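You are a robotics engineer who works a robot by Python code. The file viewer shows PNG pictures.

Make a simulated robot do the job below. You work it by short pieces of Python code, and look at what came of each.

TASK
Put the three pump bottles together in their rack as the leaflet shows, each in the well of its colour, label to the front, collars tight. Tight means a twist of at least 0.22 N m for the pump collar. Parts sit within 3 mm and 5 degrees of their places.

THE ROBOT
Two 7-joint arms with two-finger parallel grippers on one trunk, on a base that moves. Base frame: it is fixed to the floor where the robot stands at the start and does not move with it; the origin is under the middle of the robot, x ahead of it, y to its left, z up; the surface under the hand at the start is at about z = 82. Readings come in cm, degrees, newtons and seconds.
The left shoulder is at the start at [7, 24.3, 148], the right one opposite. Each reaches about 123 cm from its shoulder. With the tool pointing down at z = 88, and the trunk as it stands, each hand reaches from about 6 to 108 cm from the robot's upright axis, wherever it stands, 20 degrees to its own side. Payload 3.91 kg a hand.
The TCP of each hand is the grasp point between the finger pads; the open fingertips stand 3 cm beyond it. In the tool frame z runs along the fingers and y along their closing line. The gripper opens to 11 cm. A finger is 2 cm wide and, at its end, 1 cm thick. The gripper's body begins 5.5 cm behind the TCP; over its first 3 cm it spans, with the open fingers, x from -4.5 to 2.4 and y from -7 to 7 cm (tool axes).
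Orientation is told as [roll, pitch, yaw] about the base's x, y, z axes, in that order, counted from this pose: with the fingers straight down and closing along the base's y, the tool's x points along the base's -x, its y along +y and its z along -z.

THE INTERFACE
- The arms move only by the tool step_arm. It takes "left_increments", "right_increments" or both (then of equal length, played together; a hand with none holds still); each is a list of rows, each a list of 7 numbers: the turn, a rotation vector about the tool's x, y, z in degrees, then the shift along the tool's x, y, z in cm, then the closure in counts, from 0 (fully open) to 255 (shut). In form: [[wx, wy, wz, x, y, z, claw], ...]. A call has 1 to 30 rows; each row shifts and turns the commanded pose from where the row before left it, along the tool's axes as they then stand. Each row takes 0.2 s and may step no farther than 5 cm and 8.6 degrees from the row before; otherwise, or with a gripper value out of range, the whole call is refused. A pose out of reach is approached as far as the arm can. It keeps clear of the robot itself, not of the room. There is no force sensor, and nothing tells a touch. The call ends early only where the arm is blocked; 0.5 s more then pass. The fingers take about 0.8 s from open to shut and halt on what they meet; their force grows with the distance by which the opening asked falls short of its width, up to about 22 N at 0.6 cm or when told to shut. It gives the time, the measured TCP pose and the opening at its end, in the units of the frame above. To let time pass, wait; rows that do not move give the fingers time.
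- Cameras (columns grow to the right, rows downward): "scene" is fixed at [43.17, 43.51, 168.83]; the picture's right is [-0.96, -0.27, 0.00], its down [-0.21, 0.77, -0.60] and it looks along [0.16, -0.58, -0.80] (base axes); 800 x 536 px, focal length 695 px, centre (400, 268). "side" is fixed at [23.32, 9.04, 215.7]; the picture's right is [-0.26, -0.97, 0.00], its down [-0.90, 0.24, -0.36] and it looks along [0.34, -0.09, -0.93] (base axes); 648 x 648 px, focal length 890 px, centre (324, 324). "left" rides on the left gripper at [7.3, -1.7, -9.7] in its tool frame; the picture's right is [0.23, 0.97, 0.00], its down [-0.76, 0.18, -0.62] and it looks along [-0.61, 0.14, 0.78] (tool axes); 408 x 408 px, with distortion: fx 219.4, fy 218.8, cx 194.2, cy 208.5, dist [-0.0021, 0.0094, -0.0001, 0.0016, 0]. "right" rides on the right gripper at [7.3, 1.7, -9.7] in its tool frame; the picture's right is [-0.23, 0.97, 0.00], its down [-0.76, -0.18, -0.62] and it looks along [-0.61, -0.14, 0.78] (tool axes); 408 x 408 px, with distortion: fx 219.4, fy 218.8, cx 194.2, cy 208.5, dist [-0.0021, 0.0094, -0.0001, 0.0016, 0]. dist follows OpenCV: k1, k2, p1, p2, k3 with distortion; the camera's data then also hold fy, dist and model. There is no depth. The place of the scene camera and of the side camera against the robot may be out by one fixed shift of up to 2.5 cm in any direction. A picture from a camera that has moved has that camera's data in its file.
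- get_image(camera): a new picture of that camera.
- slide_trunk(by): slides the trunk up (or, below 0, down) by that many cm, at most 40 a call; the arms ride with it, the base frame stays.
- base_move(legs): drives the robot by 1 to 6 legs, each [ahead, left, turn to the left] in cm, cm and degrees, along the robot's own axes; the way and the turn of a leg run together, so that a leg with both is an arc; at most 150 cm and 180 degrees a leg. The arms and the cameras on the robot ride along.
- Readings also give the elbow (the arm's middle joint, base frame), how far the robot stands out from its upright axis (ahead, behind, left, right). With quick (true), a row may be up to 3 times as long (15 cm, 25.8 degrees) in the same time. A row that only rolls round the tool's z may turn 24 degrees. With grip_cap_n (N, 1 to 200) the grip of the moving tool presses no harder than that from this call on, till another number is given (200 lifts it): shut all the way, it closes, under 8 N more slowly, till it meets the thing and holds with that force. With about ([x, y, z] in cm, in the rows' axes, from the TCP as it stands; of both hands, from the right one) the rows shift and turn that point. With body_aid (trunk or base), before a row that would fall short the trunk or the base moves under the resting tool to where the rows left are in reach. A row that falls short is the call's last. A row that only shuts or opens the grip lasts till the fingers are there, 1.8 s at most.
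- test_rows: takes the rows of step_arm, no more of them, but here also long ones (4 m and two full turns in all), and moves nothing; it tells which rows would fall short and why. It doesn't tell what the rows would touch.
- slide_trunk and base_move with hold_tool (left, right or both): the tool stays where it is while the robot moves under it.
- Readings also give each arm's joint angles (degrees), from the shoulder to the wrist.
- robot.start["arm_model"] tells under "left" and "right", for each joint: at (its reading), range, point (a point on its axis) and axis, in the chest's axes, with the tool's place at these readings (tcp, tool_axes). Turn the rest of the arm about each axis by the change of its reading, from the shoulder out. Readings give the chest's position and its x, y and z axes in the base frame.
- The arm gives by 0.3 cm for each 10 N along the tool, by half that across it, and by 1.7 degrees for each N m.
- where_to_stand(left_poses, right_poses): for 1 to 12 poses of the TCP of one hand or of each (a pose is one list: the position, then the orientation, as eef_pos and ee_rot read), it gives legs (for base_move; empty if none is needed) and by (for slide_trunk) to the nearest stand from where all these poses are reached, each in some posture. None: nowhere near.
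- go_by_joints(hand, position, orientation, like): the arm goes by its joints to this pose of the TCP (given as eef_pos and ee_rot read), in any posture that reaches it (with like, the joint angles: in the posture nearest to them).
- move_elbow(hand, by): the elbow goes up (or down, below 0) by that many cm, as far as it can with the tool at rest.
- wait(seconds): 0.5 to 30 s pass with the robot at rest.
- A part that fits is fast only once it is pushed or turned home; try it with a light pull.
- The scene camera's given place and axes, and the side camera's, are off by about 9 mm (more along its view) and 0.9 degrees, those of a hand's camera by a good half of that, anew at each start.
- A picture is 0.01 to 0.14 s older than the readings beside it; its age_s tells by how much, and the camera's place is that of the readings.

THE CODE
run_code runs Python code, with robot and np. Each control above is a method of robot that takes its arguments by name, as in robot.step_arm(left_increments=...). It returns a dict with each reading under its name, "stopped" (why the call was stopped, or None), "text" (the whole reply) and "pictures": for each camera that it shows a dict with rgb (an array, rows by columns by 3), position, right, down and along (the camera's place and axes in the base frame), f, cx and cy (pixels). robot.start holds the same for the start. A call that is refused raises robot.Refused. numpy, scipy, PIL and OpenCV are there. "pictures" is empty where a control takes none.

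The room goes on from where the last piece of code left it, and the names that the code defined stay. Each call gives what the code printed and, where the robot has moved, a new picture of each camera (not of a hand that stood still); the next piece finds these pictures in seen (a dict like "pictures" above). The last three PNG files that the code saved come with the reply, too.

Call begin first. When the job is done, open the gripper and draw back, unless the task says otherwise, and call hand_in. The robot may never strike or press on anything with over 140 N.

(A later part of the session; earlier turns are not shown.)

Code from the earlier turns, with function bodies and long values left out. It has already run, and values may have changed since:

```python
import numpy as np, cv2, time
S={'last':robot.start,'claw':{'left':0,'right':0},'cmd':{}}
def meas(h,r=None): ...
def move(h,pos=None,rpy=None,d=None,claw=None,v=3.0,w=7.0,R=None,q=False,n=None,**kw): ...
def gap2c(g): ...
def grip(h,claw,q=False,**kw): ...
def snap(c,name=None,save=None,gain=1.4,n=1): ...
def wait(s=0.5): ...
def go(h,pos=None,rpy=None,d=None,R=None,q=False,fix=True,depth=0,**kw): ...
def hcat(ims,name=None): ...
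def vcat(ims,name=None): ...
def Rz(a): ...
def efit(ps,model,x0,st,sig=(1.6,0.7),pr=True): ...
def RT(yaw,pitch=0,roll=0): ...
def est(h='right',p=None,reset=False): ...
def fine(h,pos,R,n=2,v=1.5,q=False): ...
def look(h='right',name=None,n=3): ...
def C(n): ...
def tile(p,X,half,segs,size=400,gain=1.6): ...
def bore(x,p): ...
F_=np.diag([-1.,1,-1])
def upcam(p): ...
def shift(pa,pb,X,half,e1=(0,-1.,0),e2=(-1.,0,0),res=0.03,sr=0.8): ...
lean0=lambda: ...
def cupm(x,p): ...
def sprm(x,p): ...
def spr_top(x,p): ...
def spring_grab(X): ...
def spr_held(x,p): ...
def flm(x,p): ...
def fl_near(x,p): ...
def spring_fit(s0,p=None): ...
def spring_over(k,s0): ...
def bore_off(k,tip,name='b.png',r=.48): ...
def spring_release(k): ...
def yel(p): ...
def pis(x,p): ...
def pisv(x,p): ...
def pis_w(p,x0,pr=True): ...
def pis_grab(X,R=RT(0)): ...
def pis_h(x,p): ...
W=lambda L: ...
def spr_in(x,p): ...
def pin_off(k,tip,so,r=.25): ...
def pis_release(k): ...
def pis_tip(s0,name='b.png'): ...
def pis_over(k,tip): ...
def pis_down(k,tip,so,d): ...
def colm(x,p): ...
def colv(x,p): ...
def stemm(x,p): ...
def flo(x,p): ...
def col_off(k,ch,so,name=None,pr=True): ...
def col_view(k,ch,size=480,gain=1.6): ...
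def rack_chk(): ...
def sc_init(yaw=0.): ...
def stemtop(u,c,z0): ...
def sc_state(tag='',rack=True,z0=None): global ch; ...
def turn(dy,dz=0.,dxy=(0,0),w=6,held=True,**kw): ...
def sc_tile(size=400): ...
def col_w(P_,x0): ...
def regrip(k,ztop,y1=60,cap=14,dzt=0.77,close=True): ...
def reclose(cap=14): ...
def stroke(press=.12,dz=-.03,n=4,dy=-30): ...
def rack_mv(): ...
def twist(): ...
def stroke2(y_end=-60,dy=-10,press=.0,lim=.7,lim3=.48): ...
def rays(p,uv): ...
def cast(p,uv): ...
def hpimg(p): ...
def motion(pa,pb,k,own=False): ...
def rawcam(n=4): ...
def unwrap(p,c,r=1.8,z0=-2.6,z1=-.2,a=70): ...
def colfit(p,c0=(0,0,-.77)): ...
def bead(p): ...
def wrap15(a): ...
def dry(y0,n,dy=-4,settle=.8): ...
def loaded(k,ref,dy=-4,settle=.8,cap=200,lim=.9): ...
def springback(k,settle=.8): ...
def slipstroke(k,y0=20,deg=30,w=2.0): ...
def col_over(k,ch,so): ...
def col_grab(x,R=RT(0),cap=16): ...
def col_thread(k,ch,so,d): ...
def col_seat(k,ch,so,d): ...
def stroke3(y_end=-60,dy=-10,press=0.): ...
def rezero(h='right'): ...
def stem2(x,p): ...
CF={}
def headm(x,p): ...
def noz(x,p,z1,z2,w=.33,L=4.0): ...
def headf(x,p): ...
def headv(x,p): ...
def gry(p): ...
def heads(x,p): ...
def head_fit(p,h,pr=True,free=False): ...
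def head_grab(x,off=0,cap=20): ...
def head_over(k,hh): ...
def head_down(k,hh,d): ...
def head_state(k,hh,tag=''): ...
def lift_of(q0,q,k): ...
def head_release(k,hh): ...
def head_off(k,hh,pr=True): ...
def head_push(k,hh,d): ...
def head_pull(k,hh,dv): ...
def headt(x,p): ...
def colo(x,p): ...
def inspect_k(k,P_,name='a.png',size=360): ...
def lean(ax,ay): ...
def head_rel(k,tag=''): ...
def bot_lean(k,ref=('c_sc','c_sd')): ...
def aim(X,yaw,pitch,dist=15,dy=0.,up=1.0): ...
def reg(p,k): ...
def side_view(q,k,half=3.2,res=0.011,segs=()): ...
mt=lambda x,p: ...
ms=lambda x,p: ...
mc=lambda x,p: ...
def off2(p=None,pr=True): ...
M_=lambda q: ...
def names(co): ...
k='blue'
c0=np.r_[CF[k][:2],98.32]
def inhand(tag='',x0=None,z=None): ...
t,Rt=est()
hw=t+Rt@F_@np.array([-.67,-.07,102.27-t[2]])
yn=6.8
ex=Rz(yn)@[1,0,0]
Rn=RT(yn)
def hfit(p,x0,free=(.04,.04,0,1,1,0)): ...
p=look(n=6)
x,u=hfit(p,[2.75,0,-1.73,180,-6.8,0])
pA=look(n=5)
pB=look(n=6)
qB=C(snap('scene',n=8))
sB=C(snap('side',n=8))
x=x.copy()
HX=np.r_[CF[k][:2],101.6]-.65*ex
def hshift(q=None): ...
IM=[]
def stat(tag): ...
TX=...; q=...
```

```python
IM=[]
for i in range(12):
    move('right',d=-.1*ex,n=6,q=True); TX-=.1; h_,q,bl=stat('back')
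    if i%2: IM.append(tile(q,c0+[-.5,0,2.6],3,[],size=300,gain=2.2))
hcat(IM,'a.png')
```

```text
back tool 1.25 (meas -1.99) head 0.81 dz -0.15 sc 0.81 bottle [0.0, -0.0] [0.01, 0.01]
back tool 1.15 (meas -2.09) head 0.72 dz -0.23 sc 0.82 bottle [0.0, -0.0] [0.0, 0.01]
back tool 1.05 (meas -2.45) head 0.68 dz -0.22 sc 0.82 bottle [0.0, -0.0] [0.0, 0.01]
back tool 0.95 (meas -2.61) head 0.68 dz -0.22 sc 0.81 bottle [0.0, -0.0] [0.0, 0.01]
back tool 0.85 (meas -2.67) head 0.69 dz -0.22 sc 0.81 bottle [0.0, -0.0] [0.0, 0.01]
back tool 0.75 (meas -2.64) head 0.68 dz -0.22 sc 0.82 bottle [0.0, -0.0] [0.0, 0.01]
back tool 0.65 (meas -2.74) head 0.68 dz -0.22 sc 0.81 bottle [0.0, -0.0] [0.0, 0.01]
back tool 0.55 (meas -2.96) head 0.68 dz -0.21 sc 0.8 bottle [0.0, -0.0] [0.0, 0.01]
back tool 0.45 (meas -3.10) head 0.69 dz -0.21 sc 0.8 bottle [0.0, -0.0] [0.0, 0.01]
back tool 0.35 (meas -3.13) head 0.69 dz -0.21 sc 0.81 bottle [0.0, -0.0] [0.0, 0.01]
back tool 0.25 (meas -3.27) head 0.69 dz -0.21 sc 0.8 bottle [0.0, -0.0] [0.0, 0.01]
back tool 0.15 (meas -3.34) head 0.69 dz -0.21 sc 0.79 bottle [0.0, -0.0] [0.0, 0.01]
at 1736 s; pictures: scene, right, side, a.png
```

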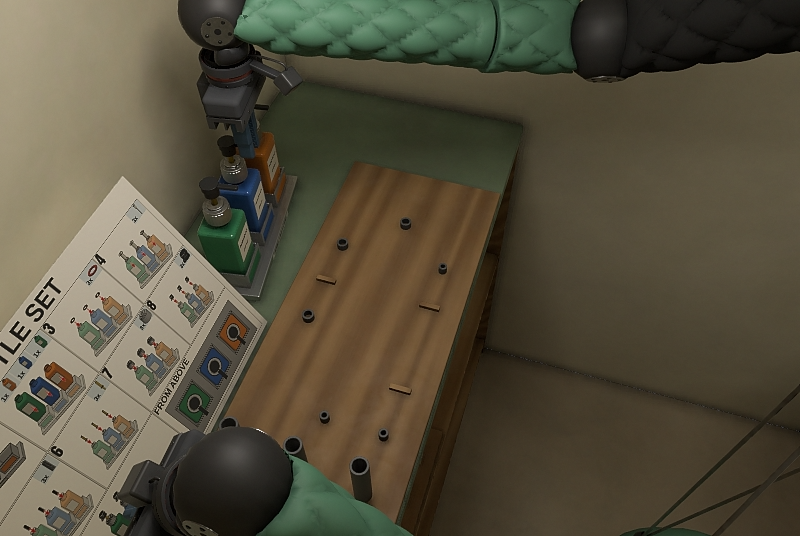

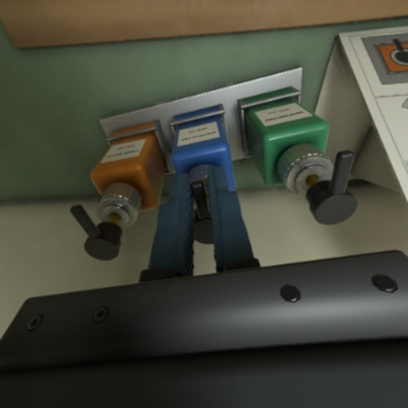

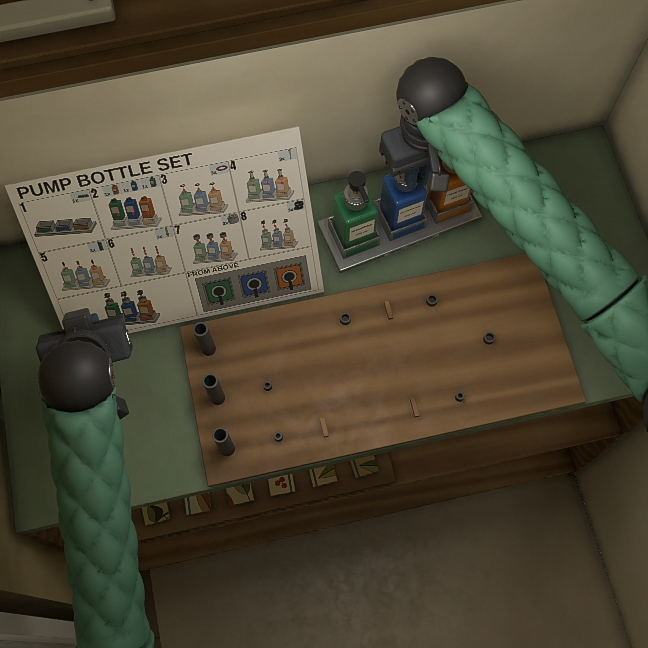

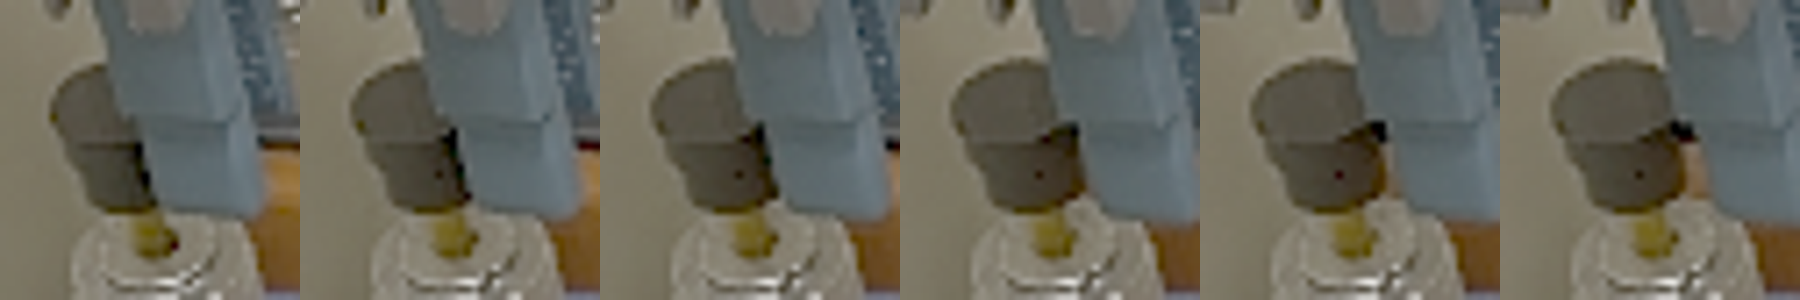

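```python
grip('right',gap2c(2.0),q=True); wait(.6); stat('open 2')
grip('right',gap2c(4.5),q=True); wait(.8); stat('open 4.5'); p1=look(n=6)
move('right',d=[0,0,3.2],v=.8,q=True); grip('right',gap2c(7),q=True); est(); stat('up')
PB=[p1]
for pos,rpy in (([88,-18.8,107.5],[0,0,7]),([85,-14,107],[0,-8,-35]),([84,-24,107],[0,-8,45]),([80,-19,106.5],[0,-15,5])):
    go('right',pos,rpy,v=2,q=True); est(); PB.append(look(n=6))
q=C(snap('scene',n=8)); stat('away')
x,im=inspect_k(k,PB,size=380)
xb=efit(PB,headt,[c0[0],c0[1],102.27,187,0,0],[.05,.05,.05,1,1,1],sig=(1.3,.7)); print(xb[:3]-c0,xb[3:])
```

```text
open 2 tool 0.15 (meas -3.34) head 0.69 dz -0.21 sc 0.8 bottle [0.0, -0.0] [0.0, 0.01]
open 4.5 tool 0.15 (meas -3.36) head 0.68 dz -0.21 sc 0.81 bottle [0.0, -0.0] [0.0, 0.01]
up tool 0.15 (meas -3.42) head 0.67 dz -0.18 sc 0.81 bottle [0.0, -0.0] [0.0, 0.01]
away tool 0.15 (meas -8.36) head 0.68 dz -0.18 sc 0.78 bottle [0.0, 0.0] [-0.54, 0.26]
blue collar shift per view [[-0.05, -0.12], [-0.26, -0.02], [-0.01, -0.07], [-0.07, 0.05], [0.09, -0.04]]
  head top - collar [-0.    0.    3.98] nozzle 188.4 lean x,y [-2.08 -0.15]
[ 88.18 -18.91 102.36 188.51  -1.1   -0.91] score 3.852
[-0.08 -0.06  4.04] [188.51  -1.1   -0.91]
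at 1749 s; pictures: scene, right, side, a.png
```

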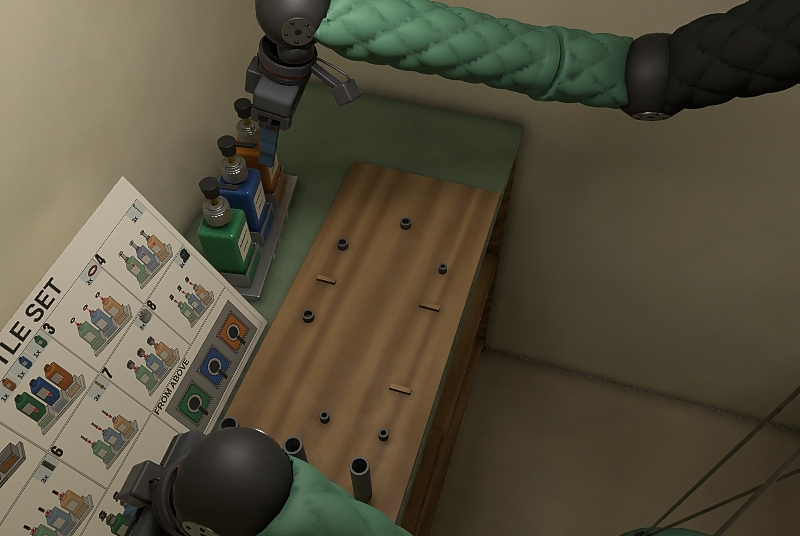

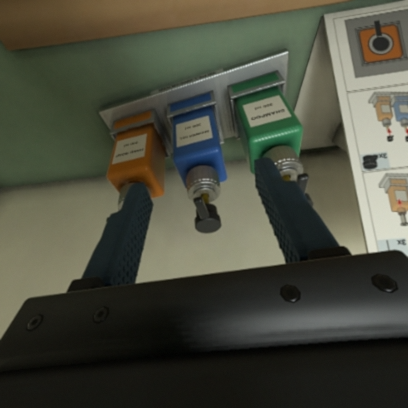

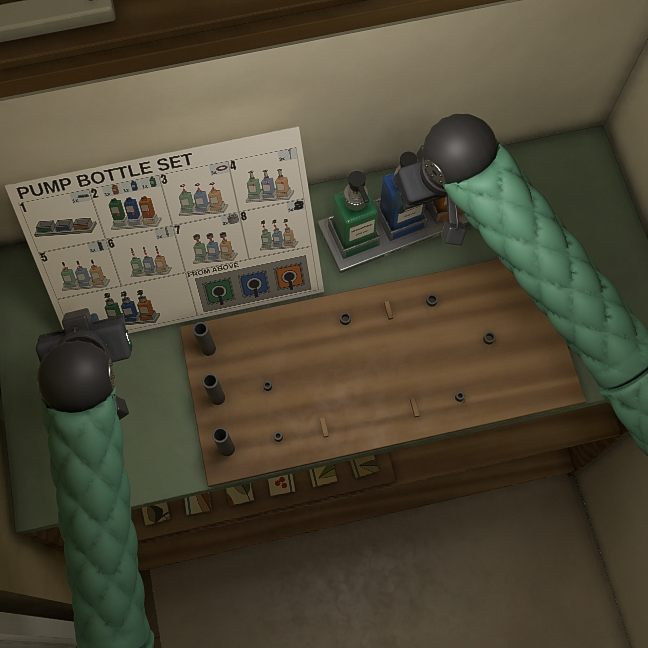

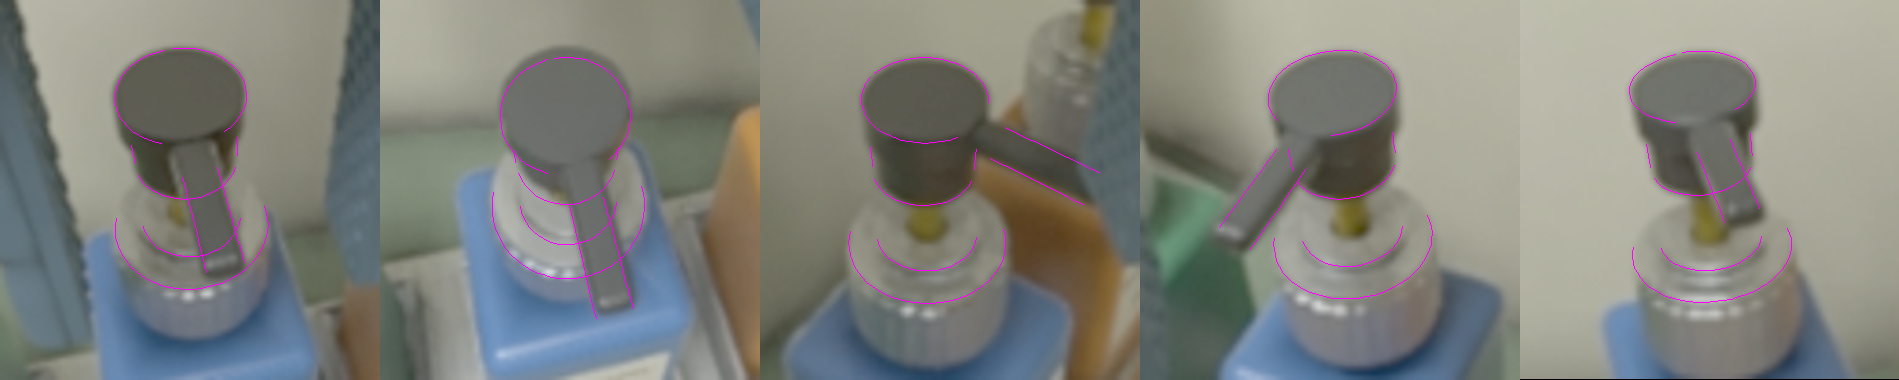

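```python
ims=[]
for kk,poses in (('green',(([80,-11,107],[0,-15,5]),([83,-15,107.5],[0,-8,40]),([85,-10.8,108],[0,0,7]))),('orange',(([85,-22,107.5],[0,-8,-35]),([87,-27.4,108],[0,0,7]),([81,-28,107],[0,-15,10])))):
    PP=[]
    for pos,rpy in poses:
        go('right',pos,rpy,v=2,q=True); est(); PP.append(look(n=6))
    cc=np.r_[CF[kk][:2],98.32]
    x,im=inspect_k(kk,PP,size=320)
    xb=efit(PP,headt,[cc[0],cc[1],102.27,187,0,0],[.05,.05,.05,1,1,1],sig=(1.3,.7),pr=False); print('  direct',xb[:3]-cc,xb[3:])
    ims.append(hcat([tile(q_,cc+[-.6,0,1.8],4.0,[L for L,_ in headt(xb,q_)+colo(cc,q_)],size=480,gain=2) for q_ in PP]))
vcat(ims,'a.png')
```

```text
green collar shift per view [[0.18, -0.03], [0.11, -0.01], [-0.28, 0.01]]
  head top - collar [-0.03 -0.13  4.  ] nozzle 186.9 lean x,y [-0.41 -1.58]
  direct [-0.06 -0.07  4.02] [187.17  -1.97   2.15]
orange collar shift per view [[-0.01, -0.29], [-0.42, -0.02], [0.14, -0.1]]
  head top - collar [0.08 0.07 3.76] nozzle 189.0 lean x,y [-1.78 -1.72]
  direct [-0.18 -0.    4.03] [188.09  -1.33  -1.65]
at 1760 s; pictures: scene, right, side, a.png
```

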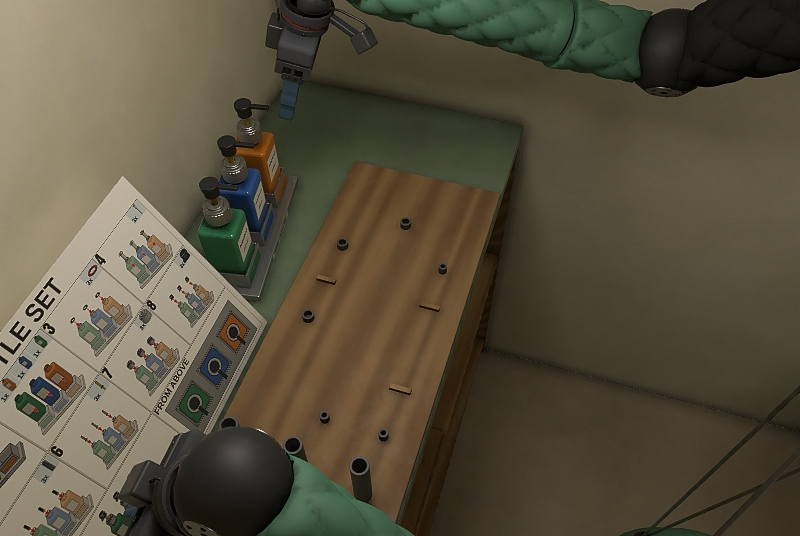

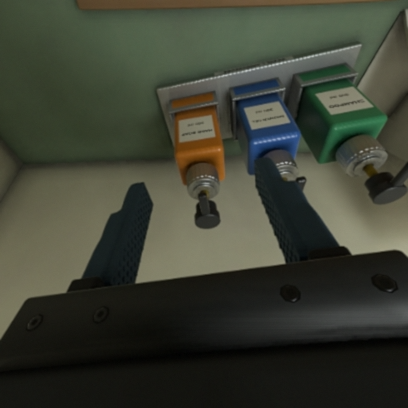

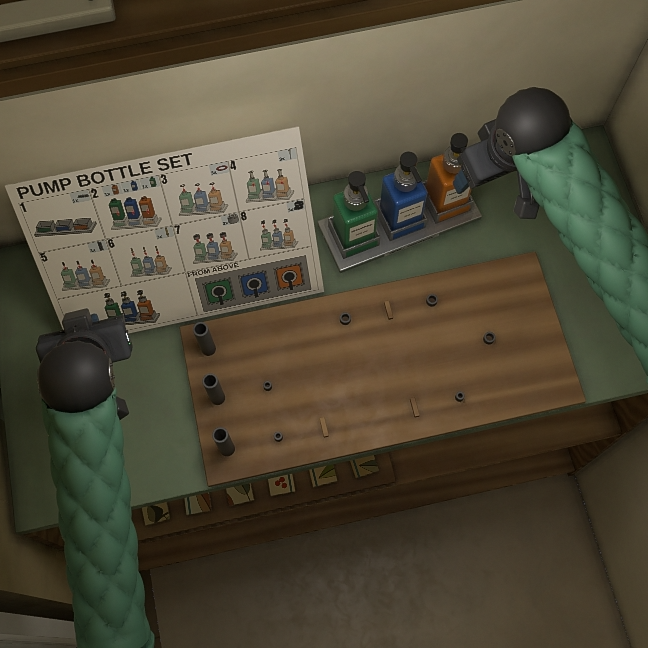

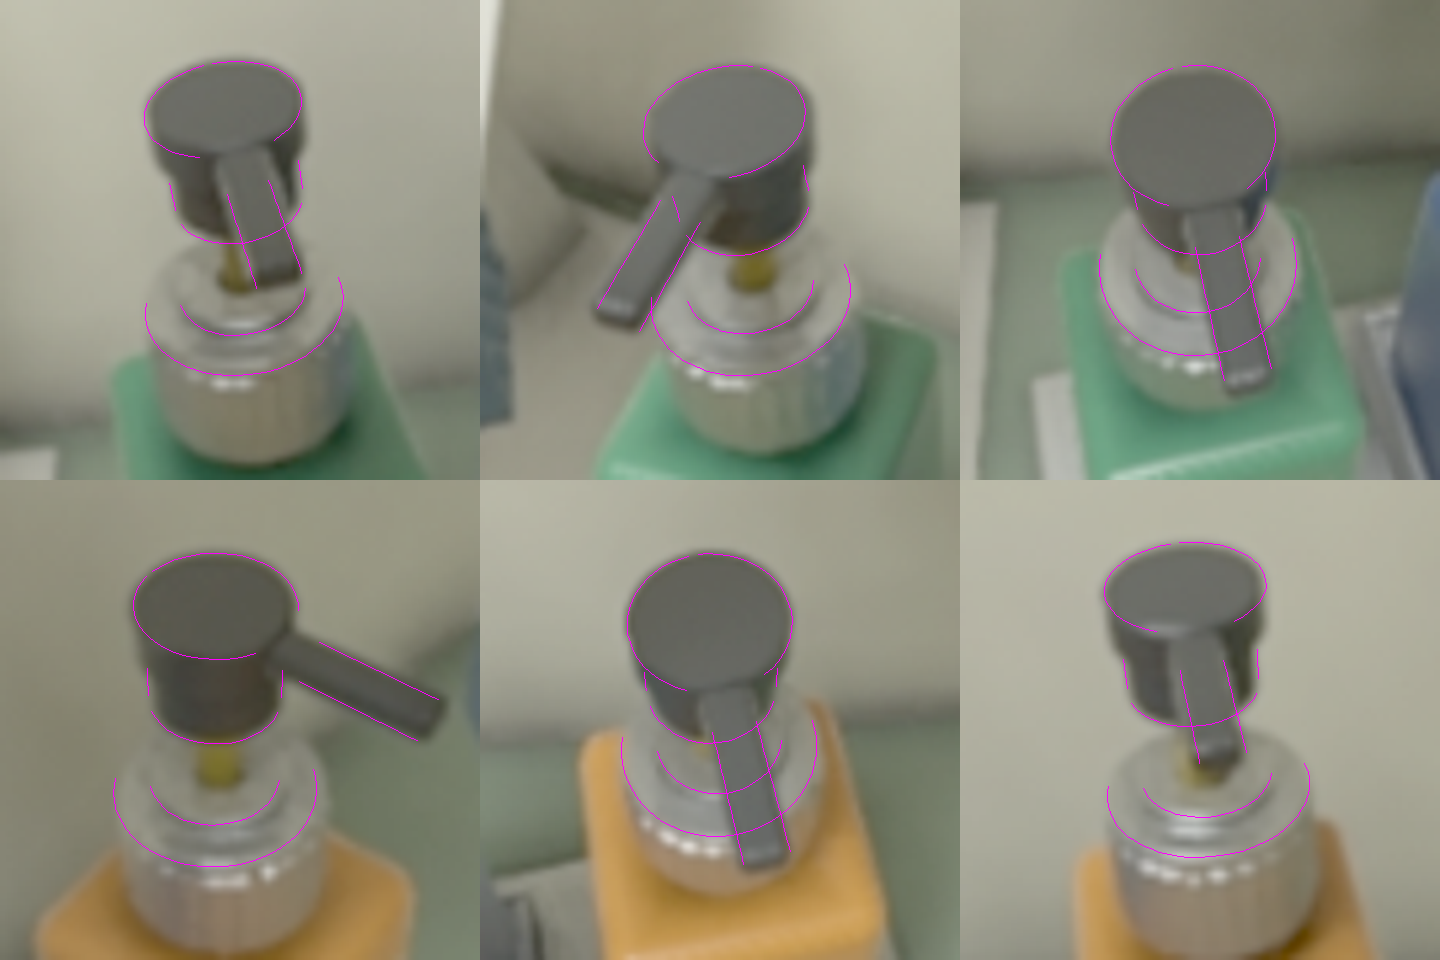

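```python
go('right',[70,-22,108],[0,-15,5],v=2.5,q=True); grip('right',0,grip_cap_n=200,q=True)
go('right',[64,-19,108],[0,-30,7],v=2.5,q=True)
grip('left',0,q=True); wait(1); print(S['last']['left_finger_gap'],S['last']['right_finger_gap'],S['last']['left_elbow'],S['last']['right_elbow'])
qa=C(snap('scene',n=8)); wait(30); qb=C(snap('scene',n=8)); sd=C(snap('side',n=8))
for kk in CF:
    s,sc=shift(qa,qb,np.r_[CF[kk][:2],101.5],(1.6,1.4),e1=-ex,e2=(0,0,-1.),sr=1.0); print(kk,'head drift',s,sc,'bottle vs after collars',bot_lean(kk))
print(rack_chk())
est(); pr_=look(n=8)
hcat([tile(qb,[88.2,-18.8,93],16,[],size=640,gain=1.8),tile(sd,[88.2,-18.8,93],16,[],size=640,gain=1.8),tile(pr_,[88.2,-18.8,93],17,[],size=640,gain=1.8)],'a.png')
```

```text
11.0 10.95 [16.76, 38.03, 95.45] [14.08, -43.11, 103.69]
green head drift [ 0.  0. -0.] 0.97 bottle vs after collars [([0.04, -0.09], 0.91), ([0.02, -0.1], 0.92)]
blue head drift [ 0.01  0.   -0.  ] 0.97 bottle vs after collars [([0.04, -0.1], 0.9), ([0.02, -0.1], 0.86)]
orange head drift [ 0.01  0.   -0.  ] 0.96 bottle vs after collars [([0.01, -0.0], 0.97), ([0.01, -0.0], 0.97)]
 rack L(side) [0. 0.] 0.99 L(scene) [0. 0.] 0.97 R(scene) [-0. -0.] 0.97
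at 1797 s; pictures: scene, right, left, side, a.png
```

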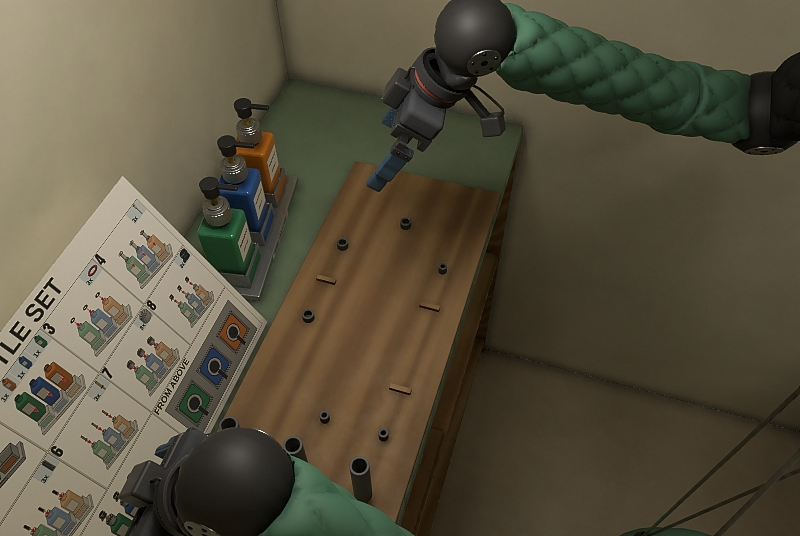

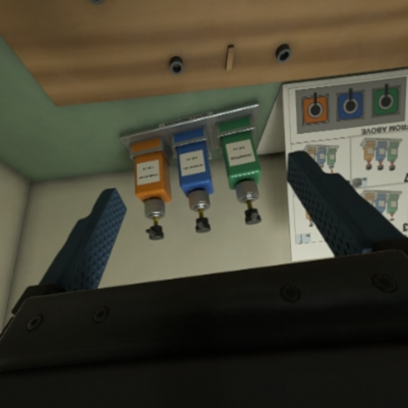

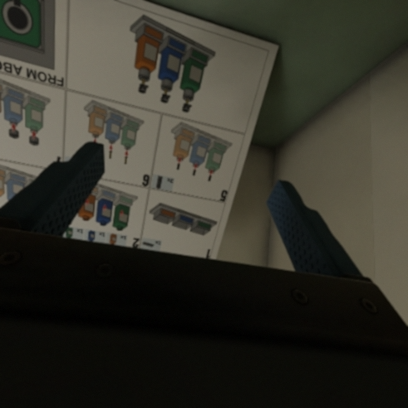

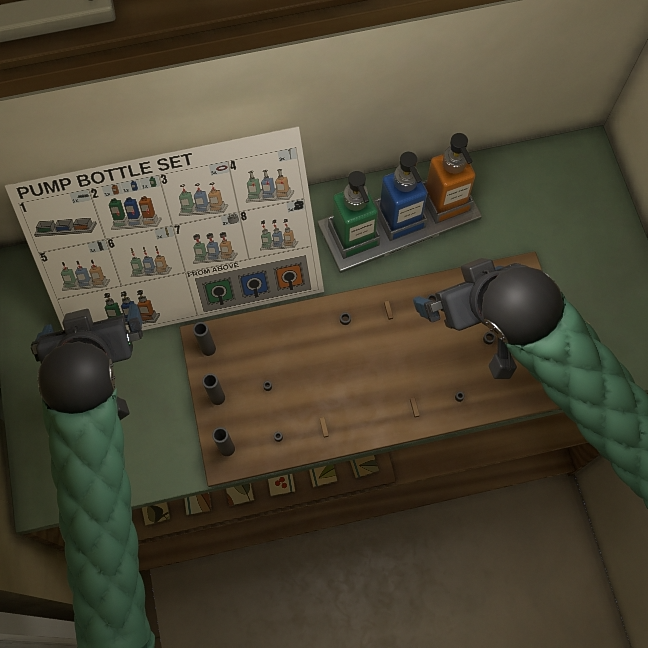

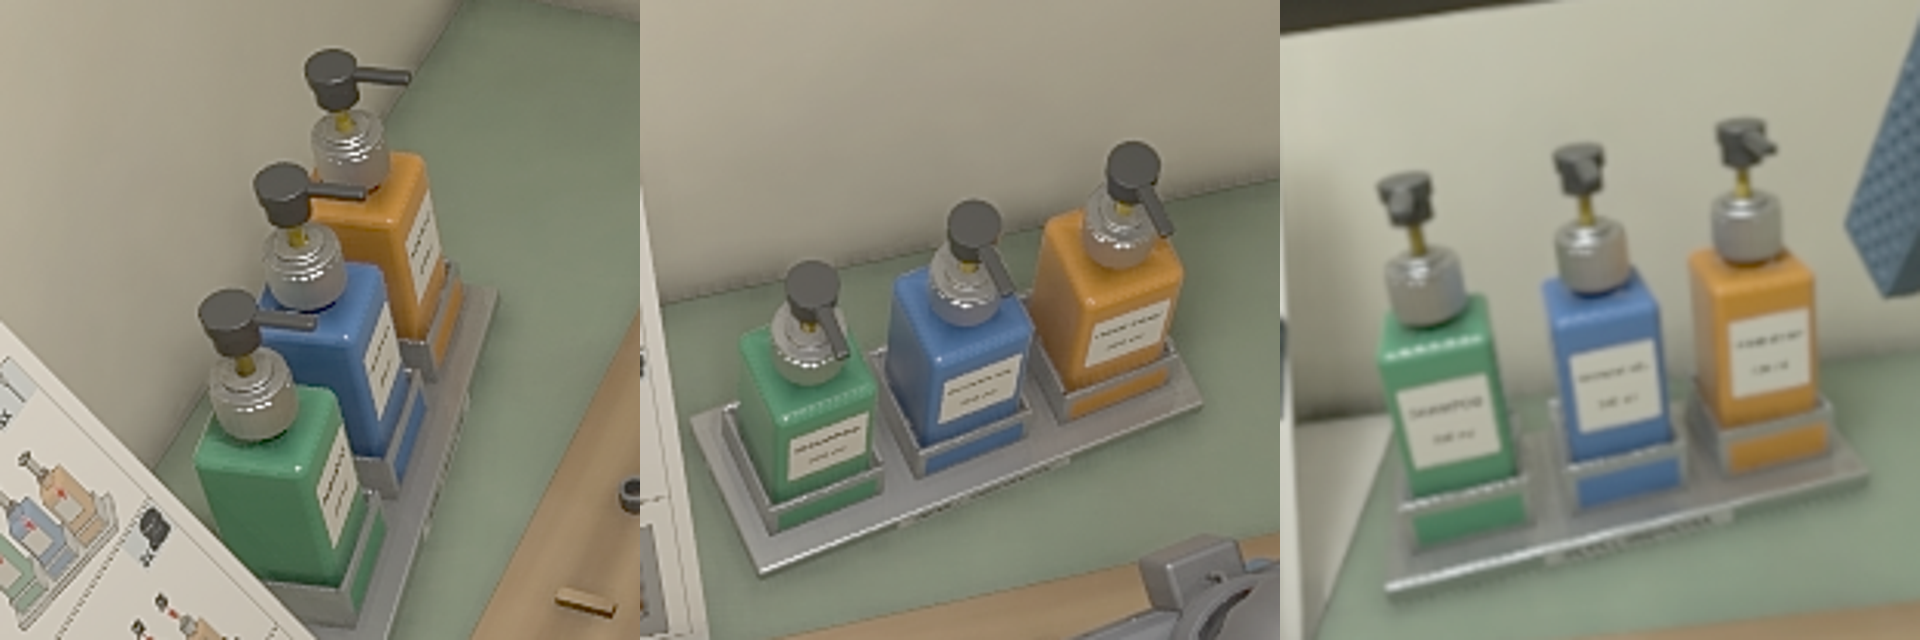

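Request:
hand_in()

```text
Handed in.
```

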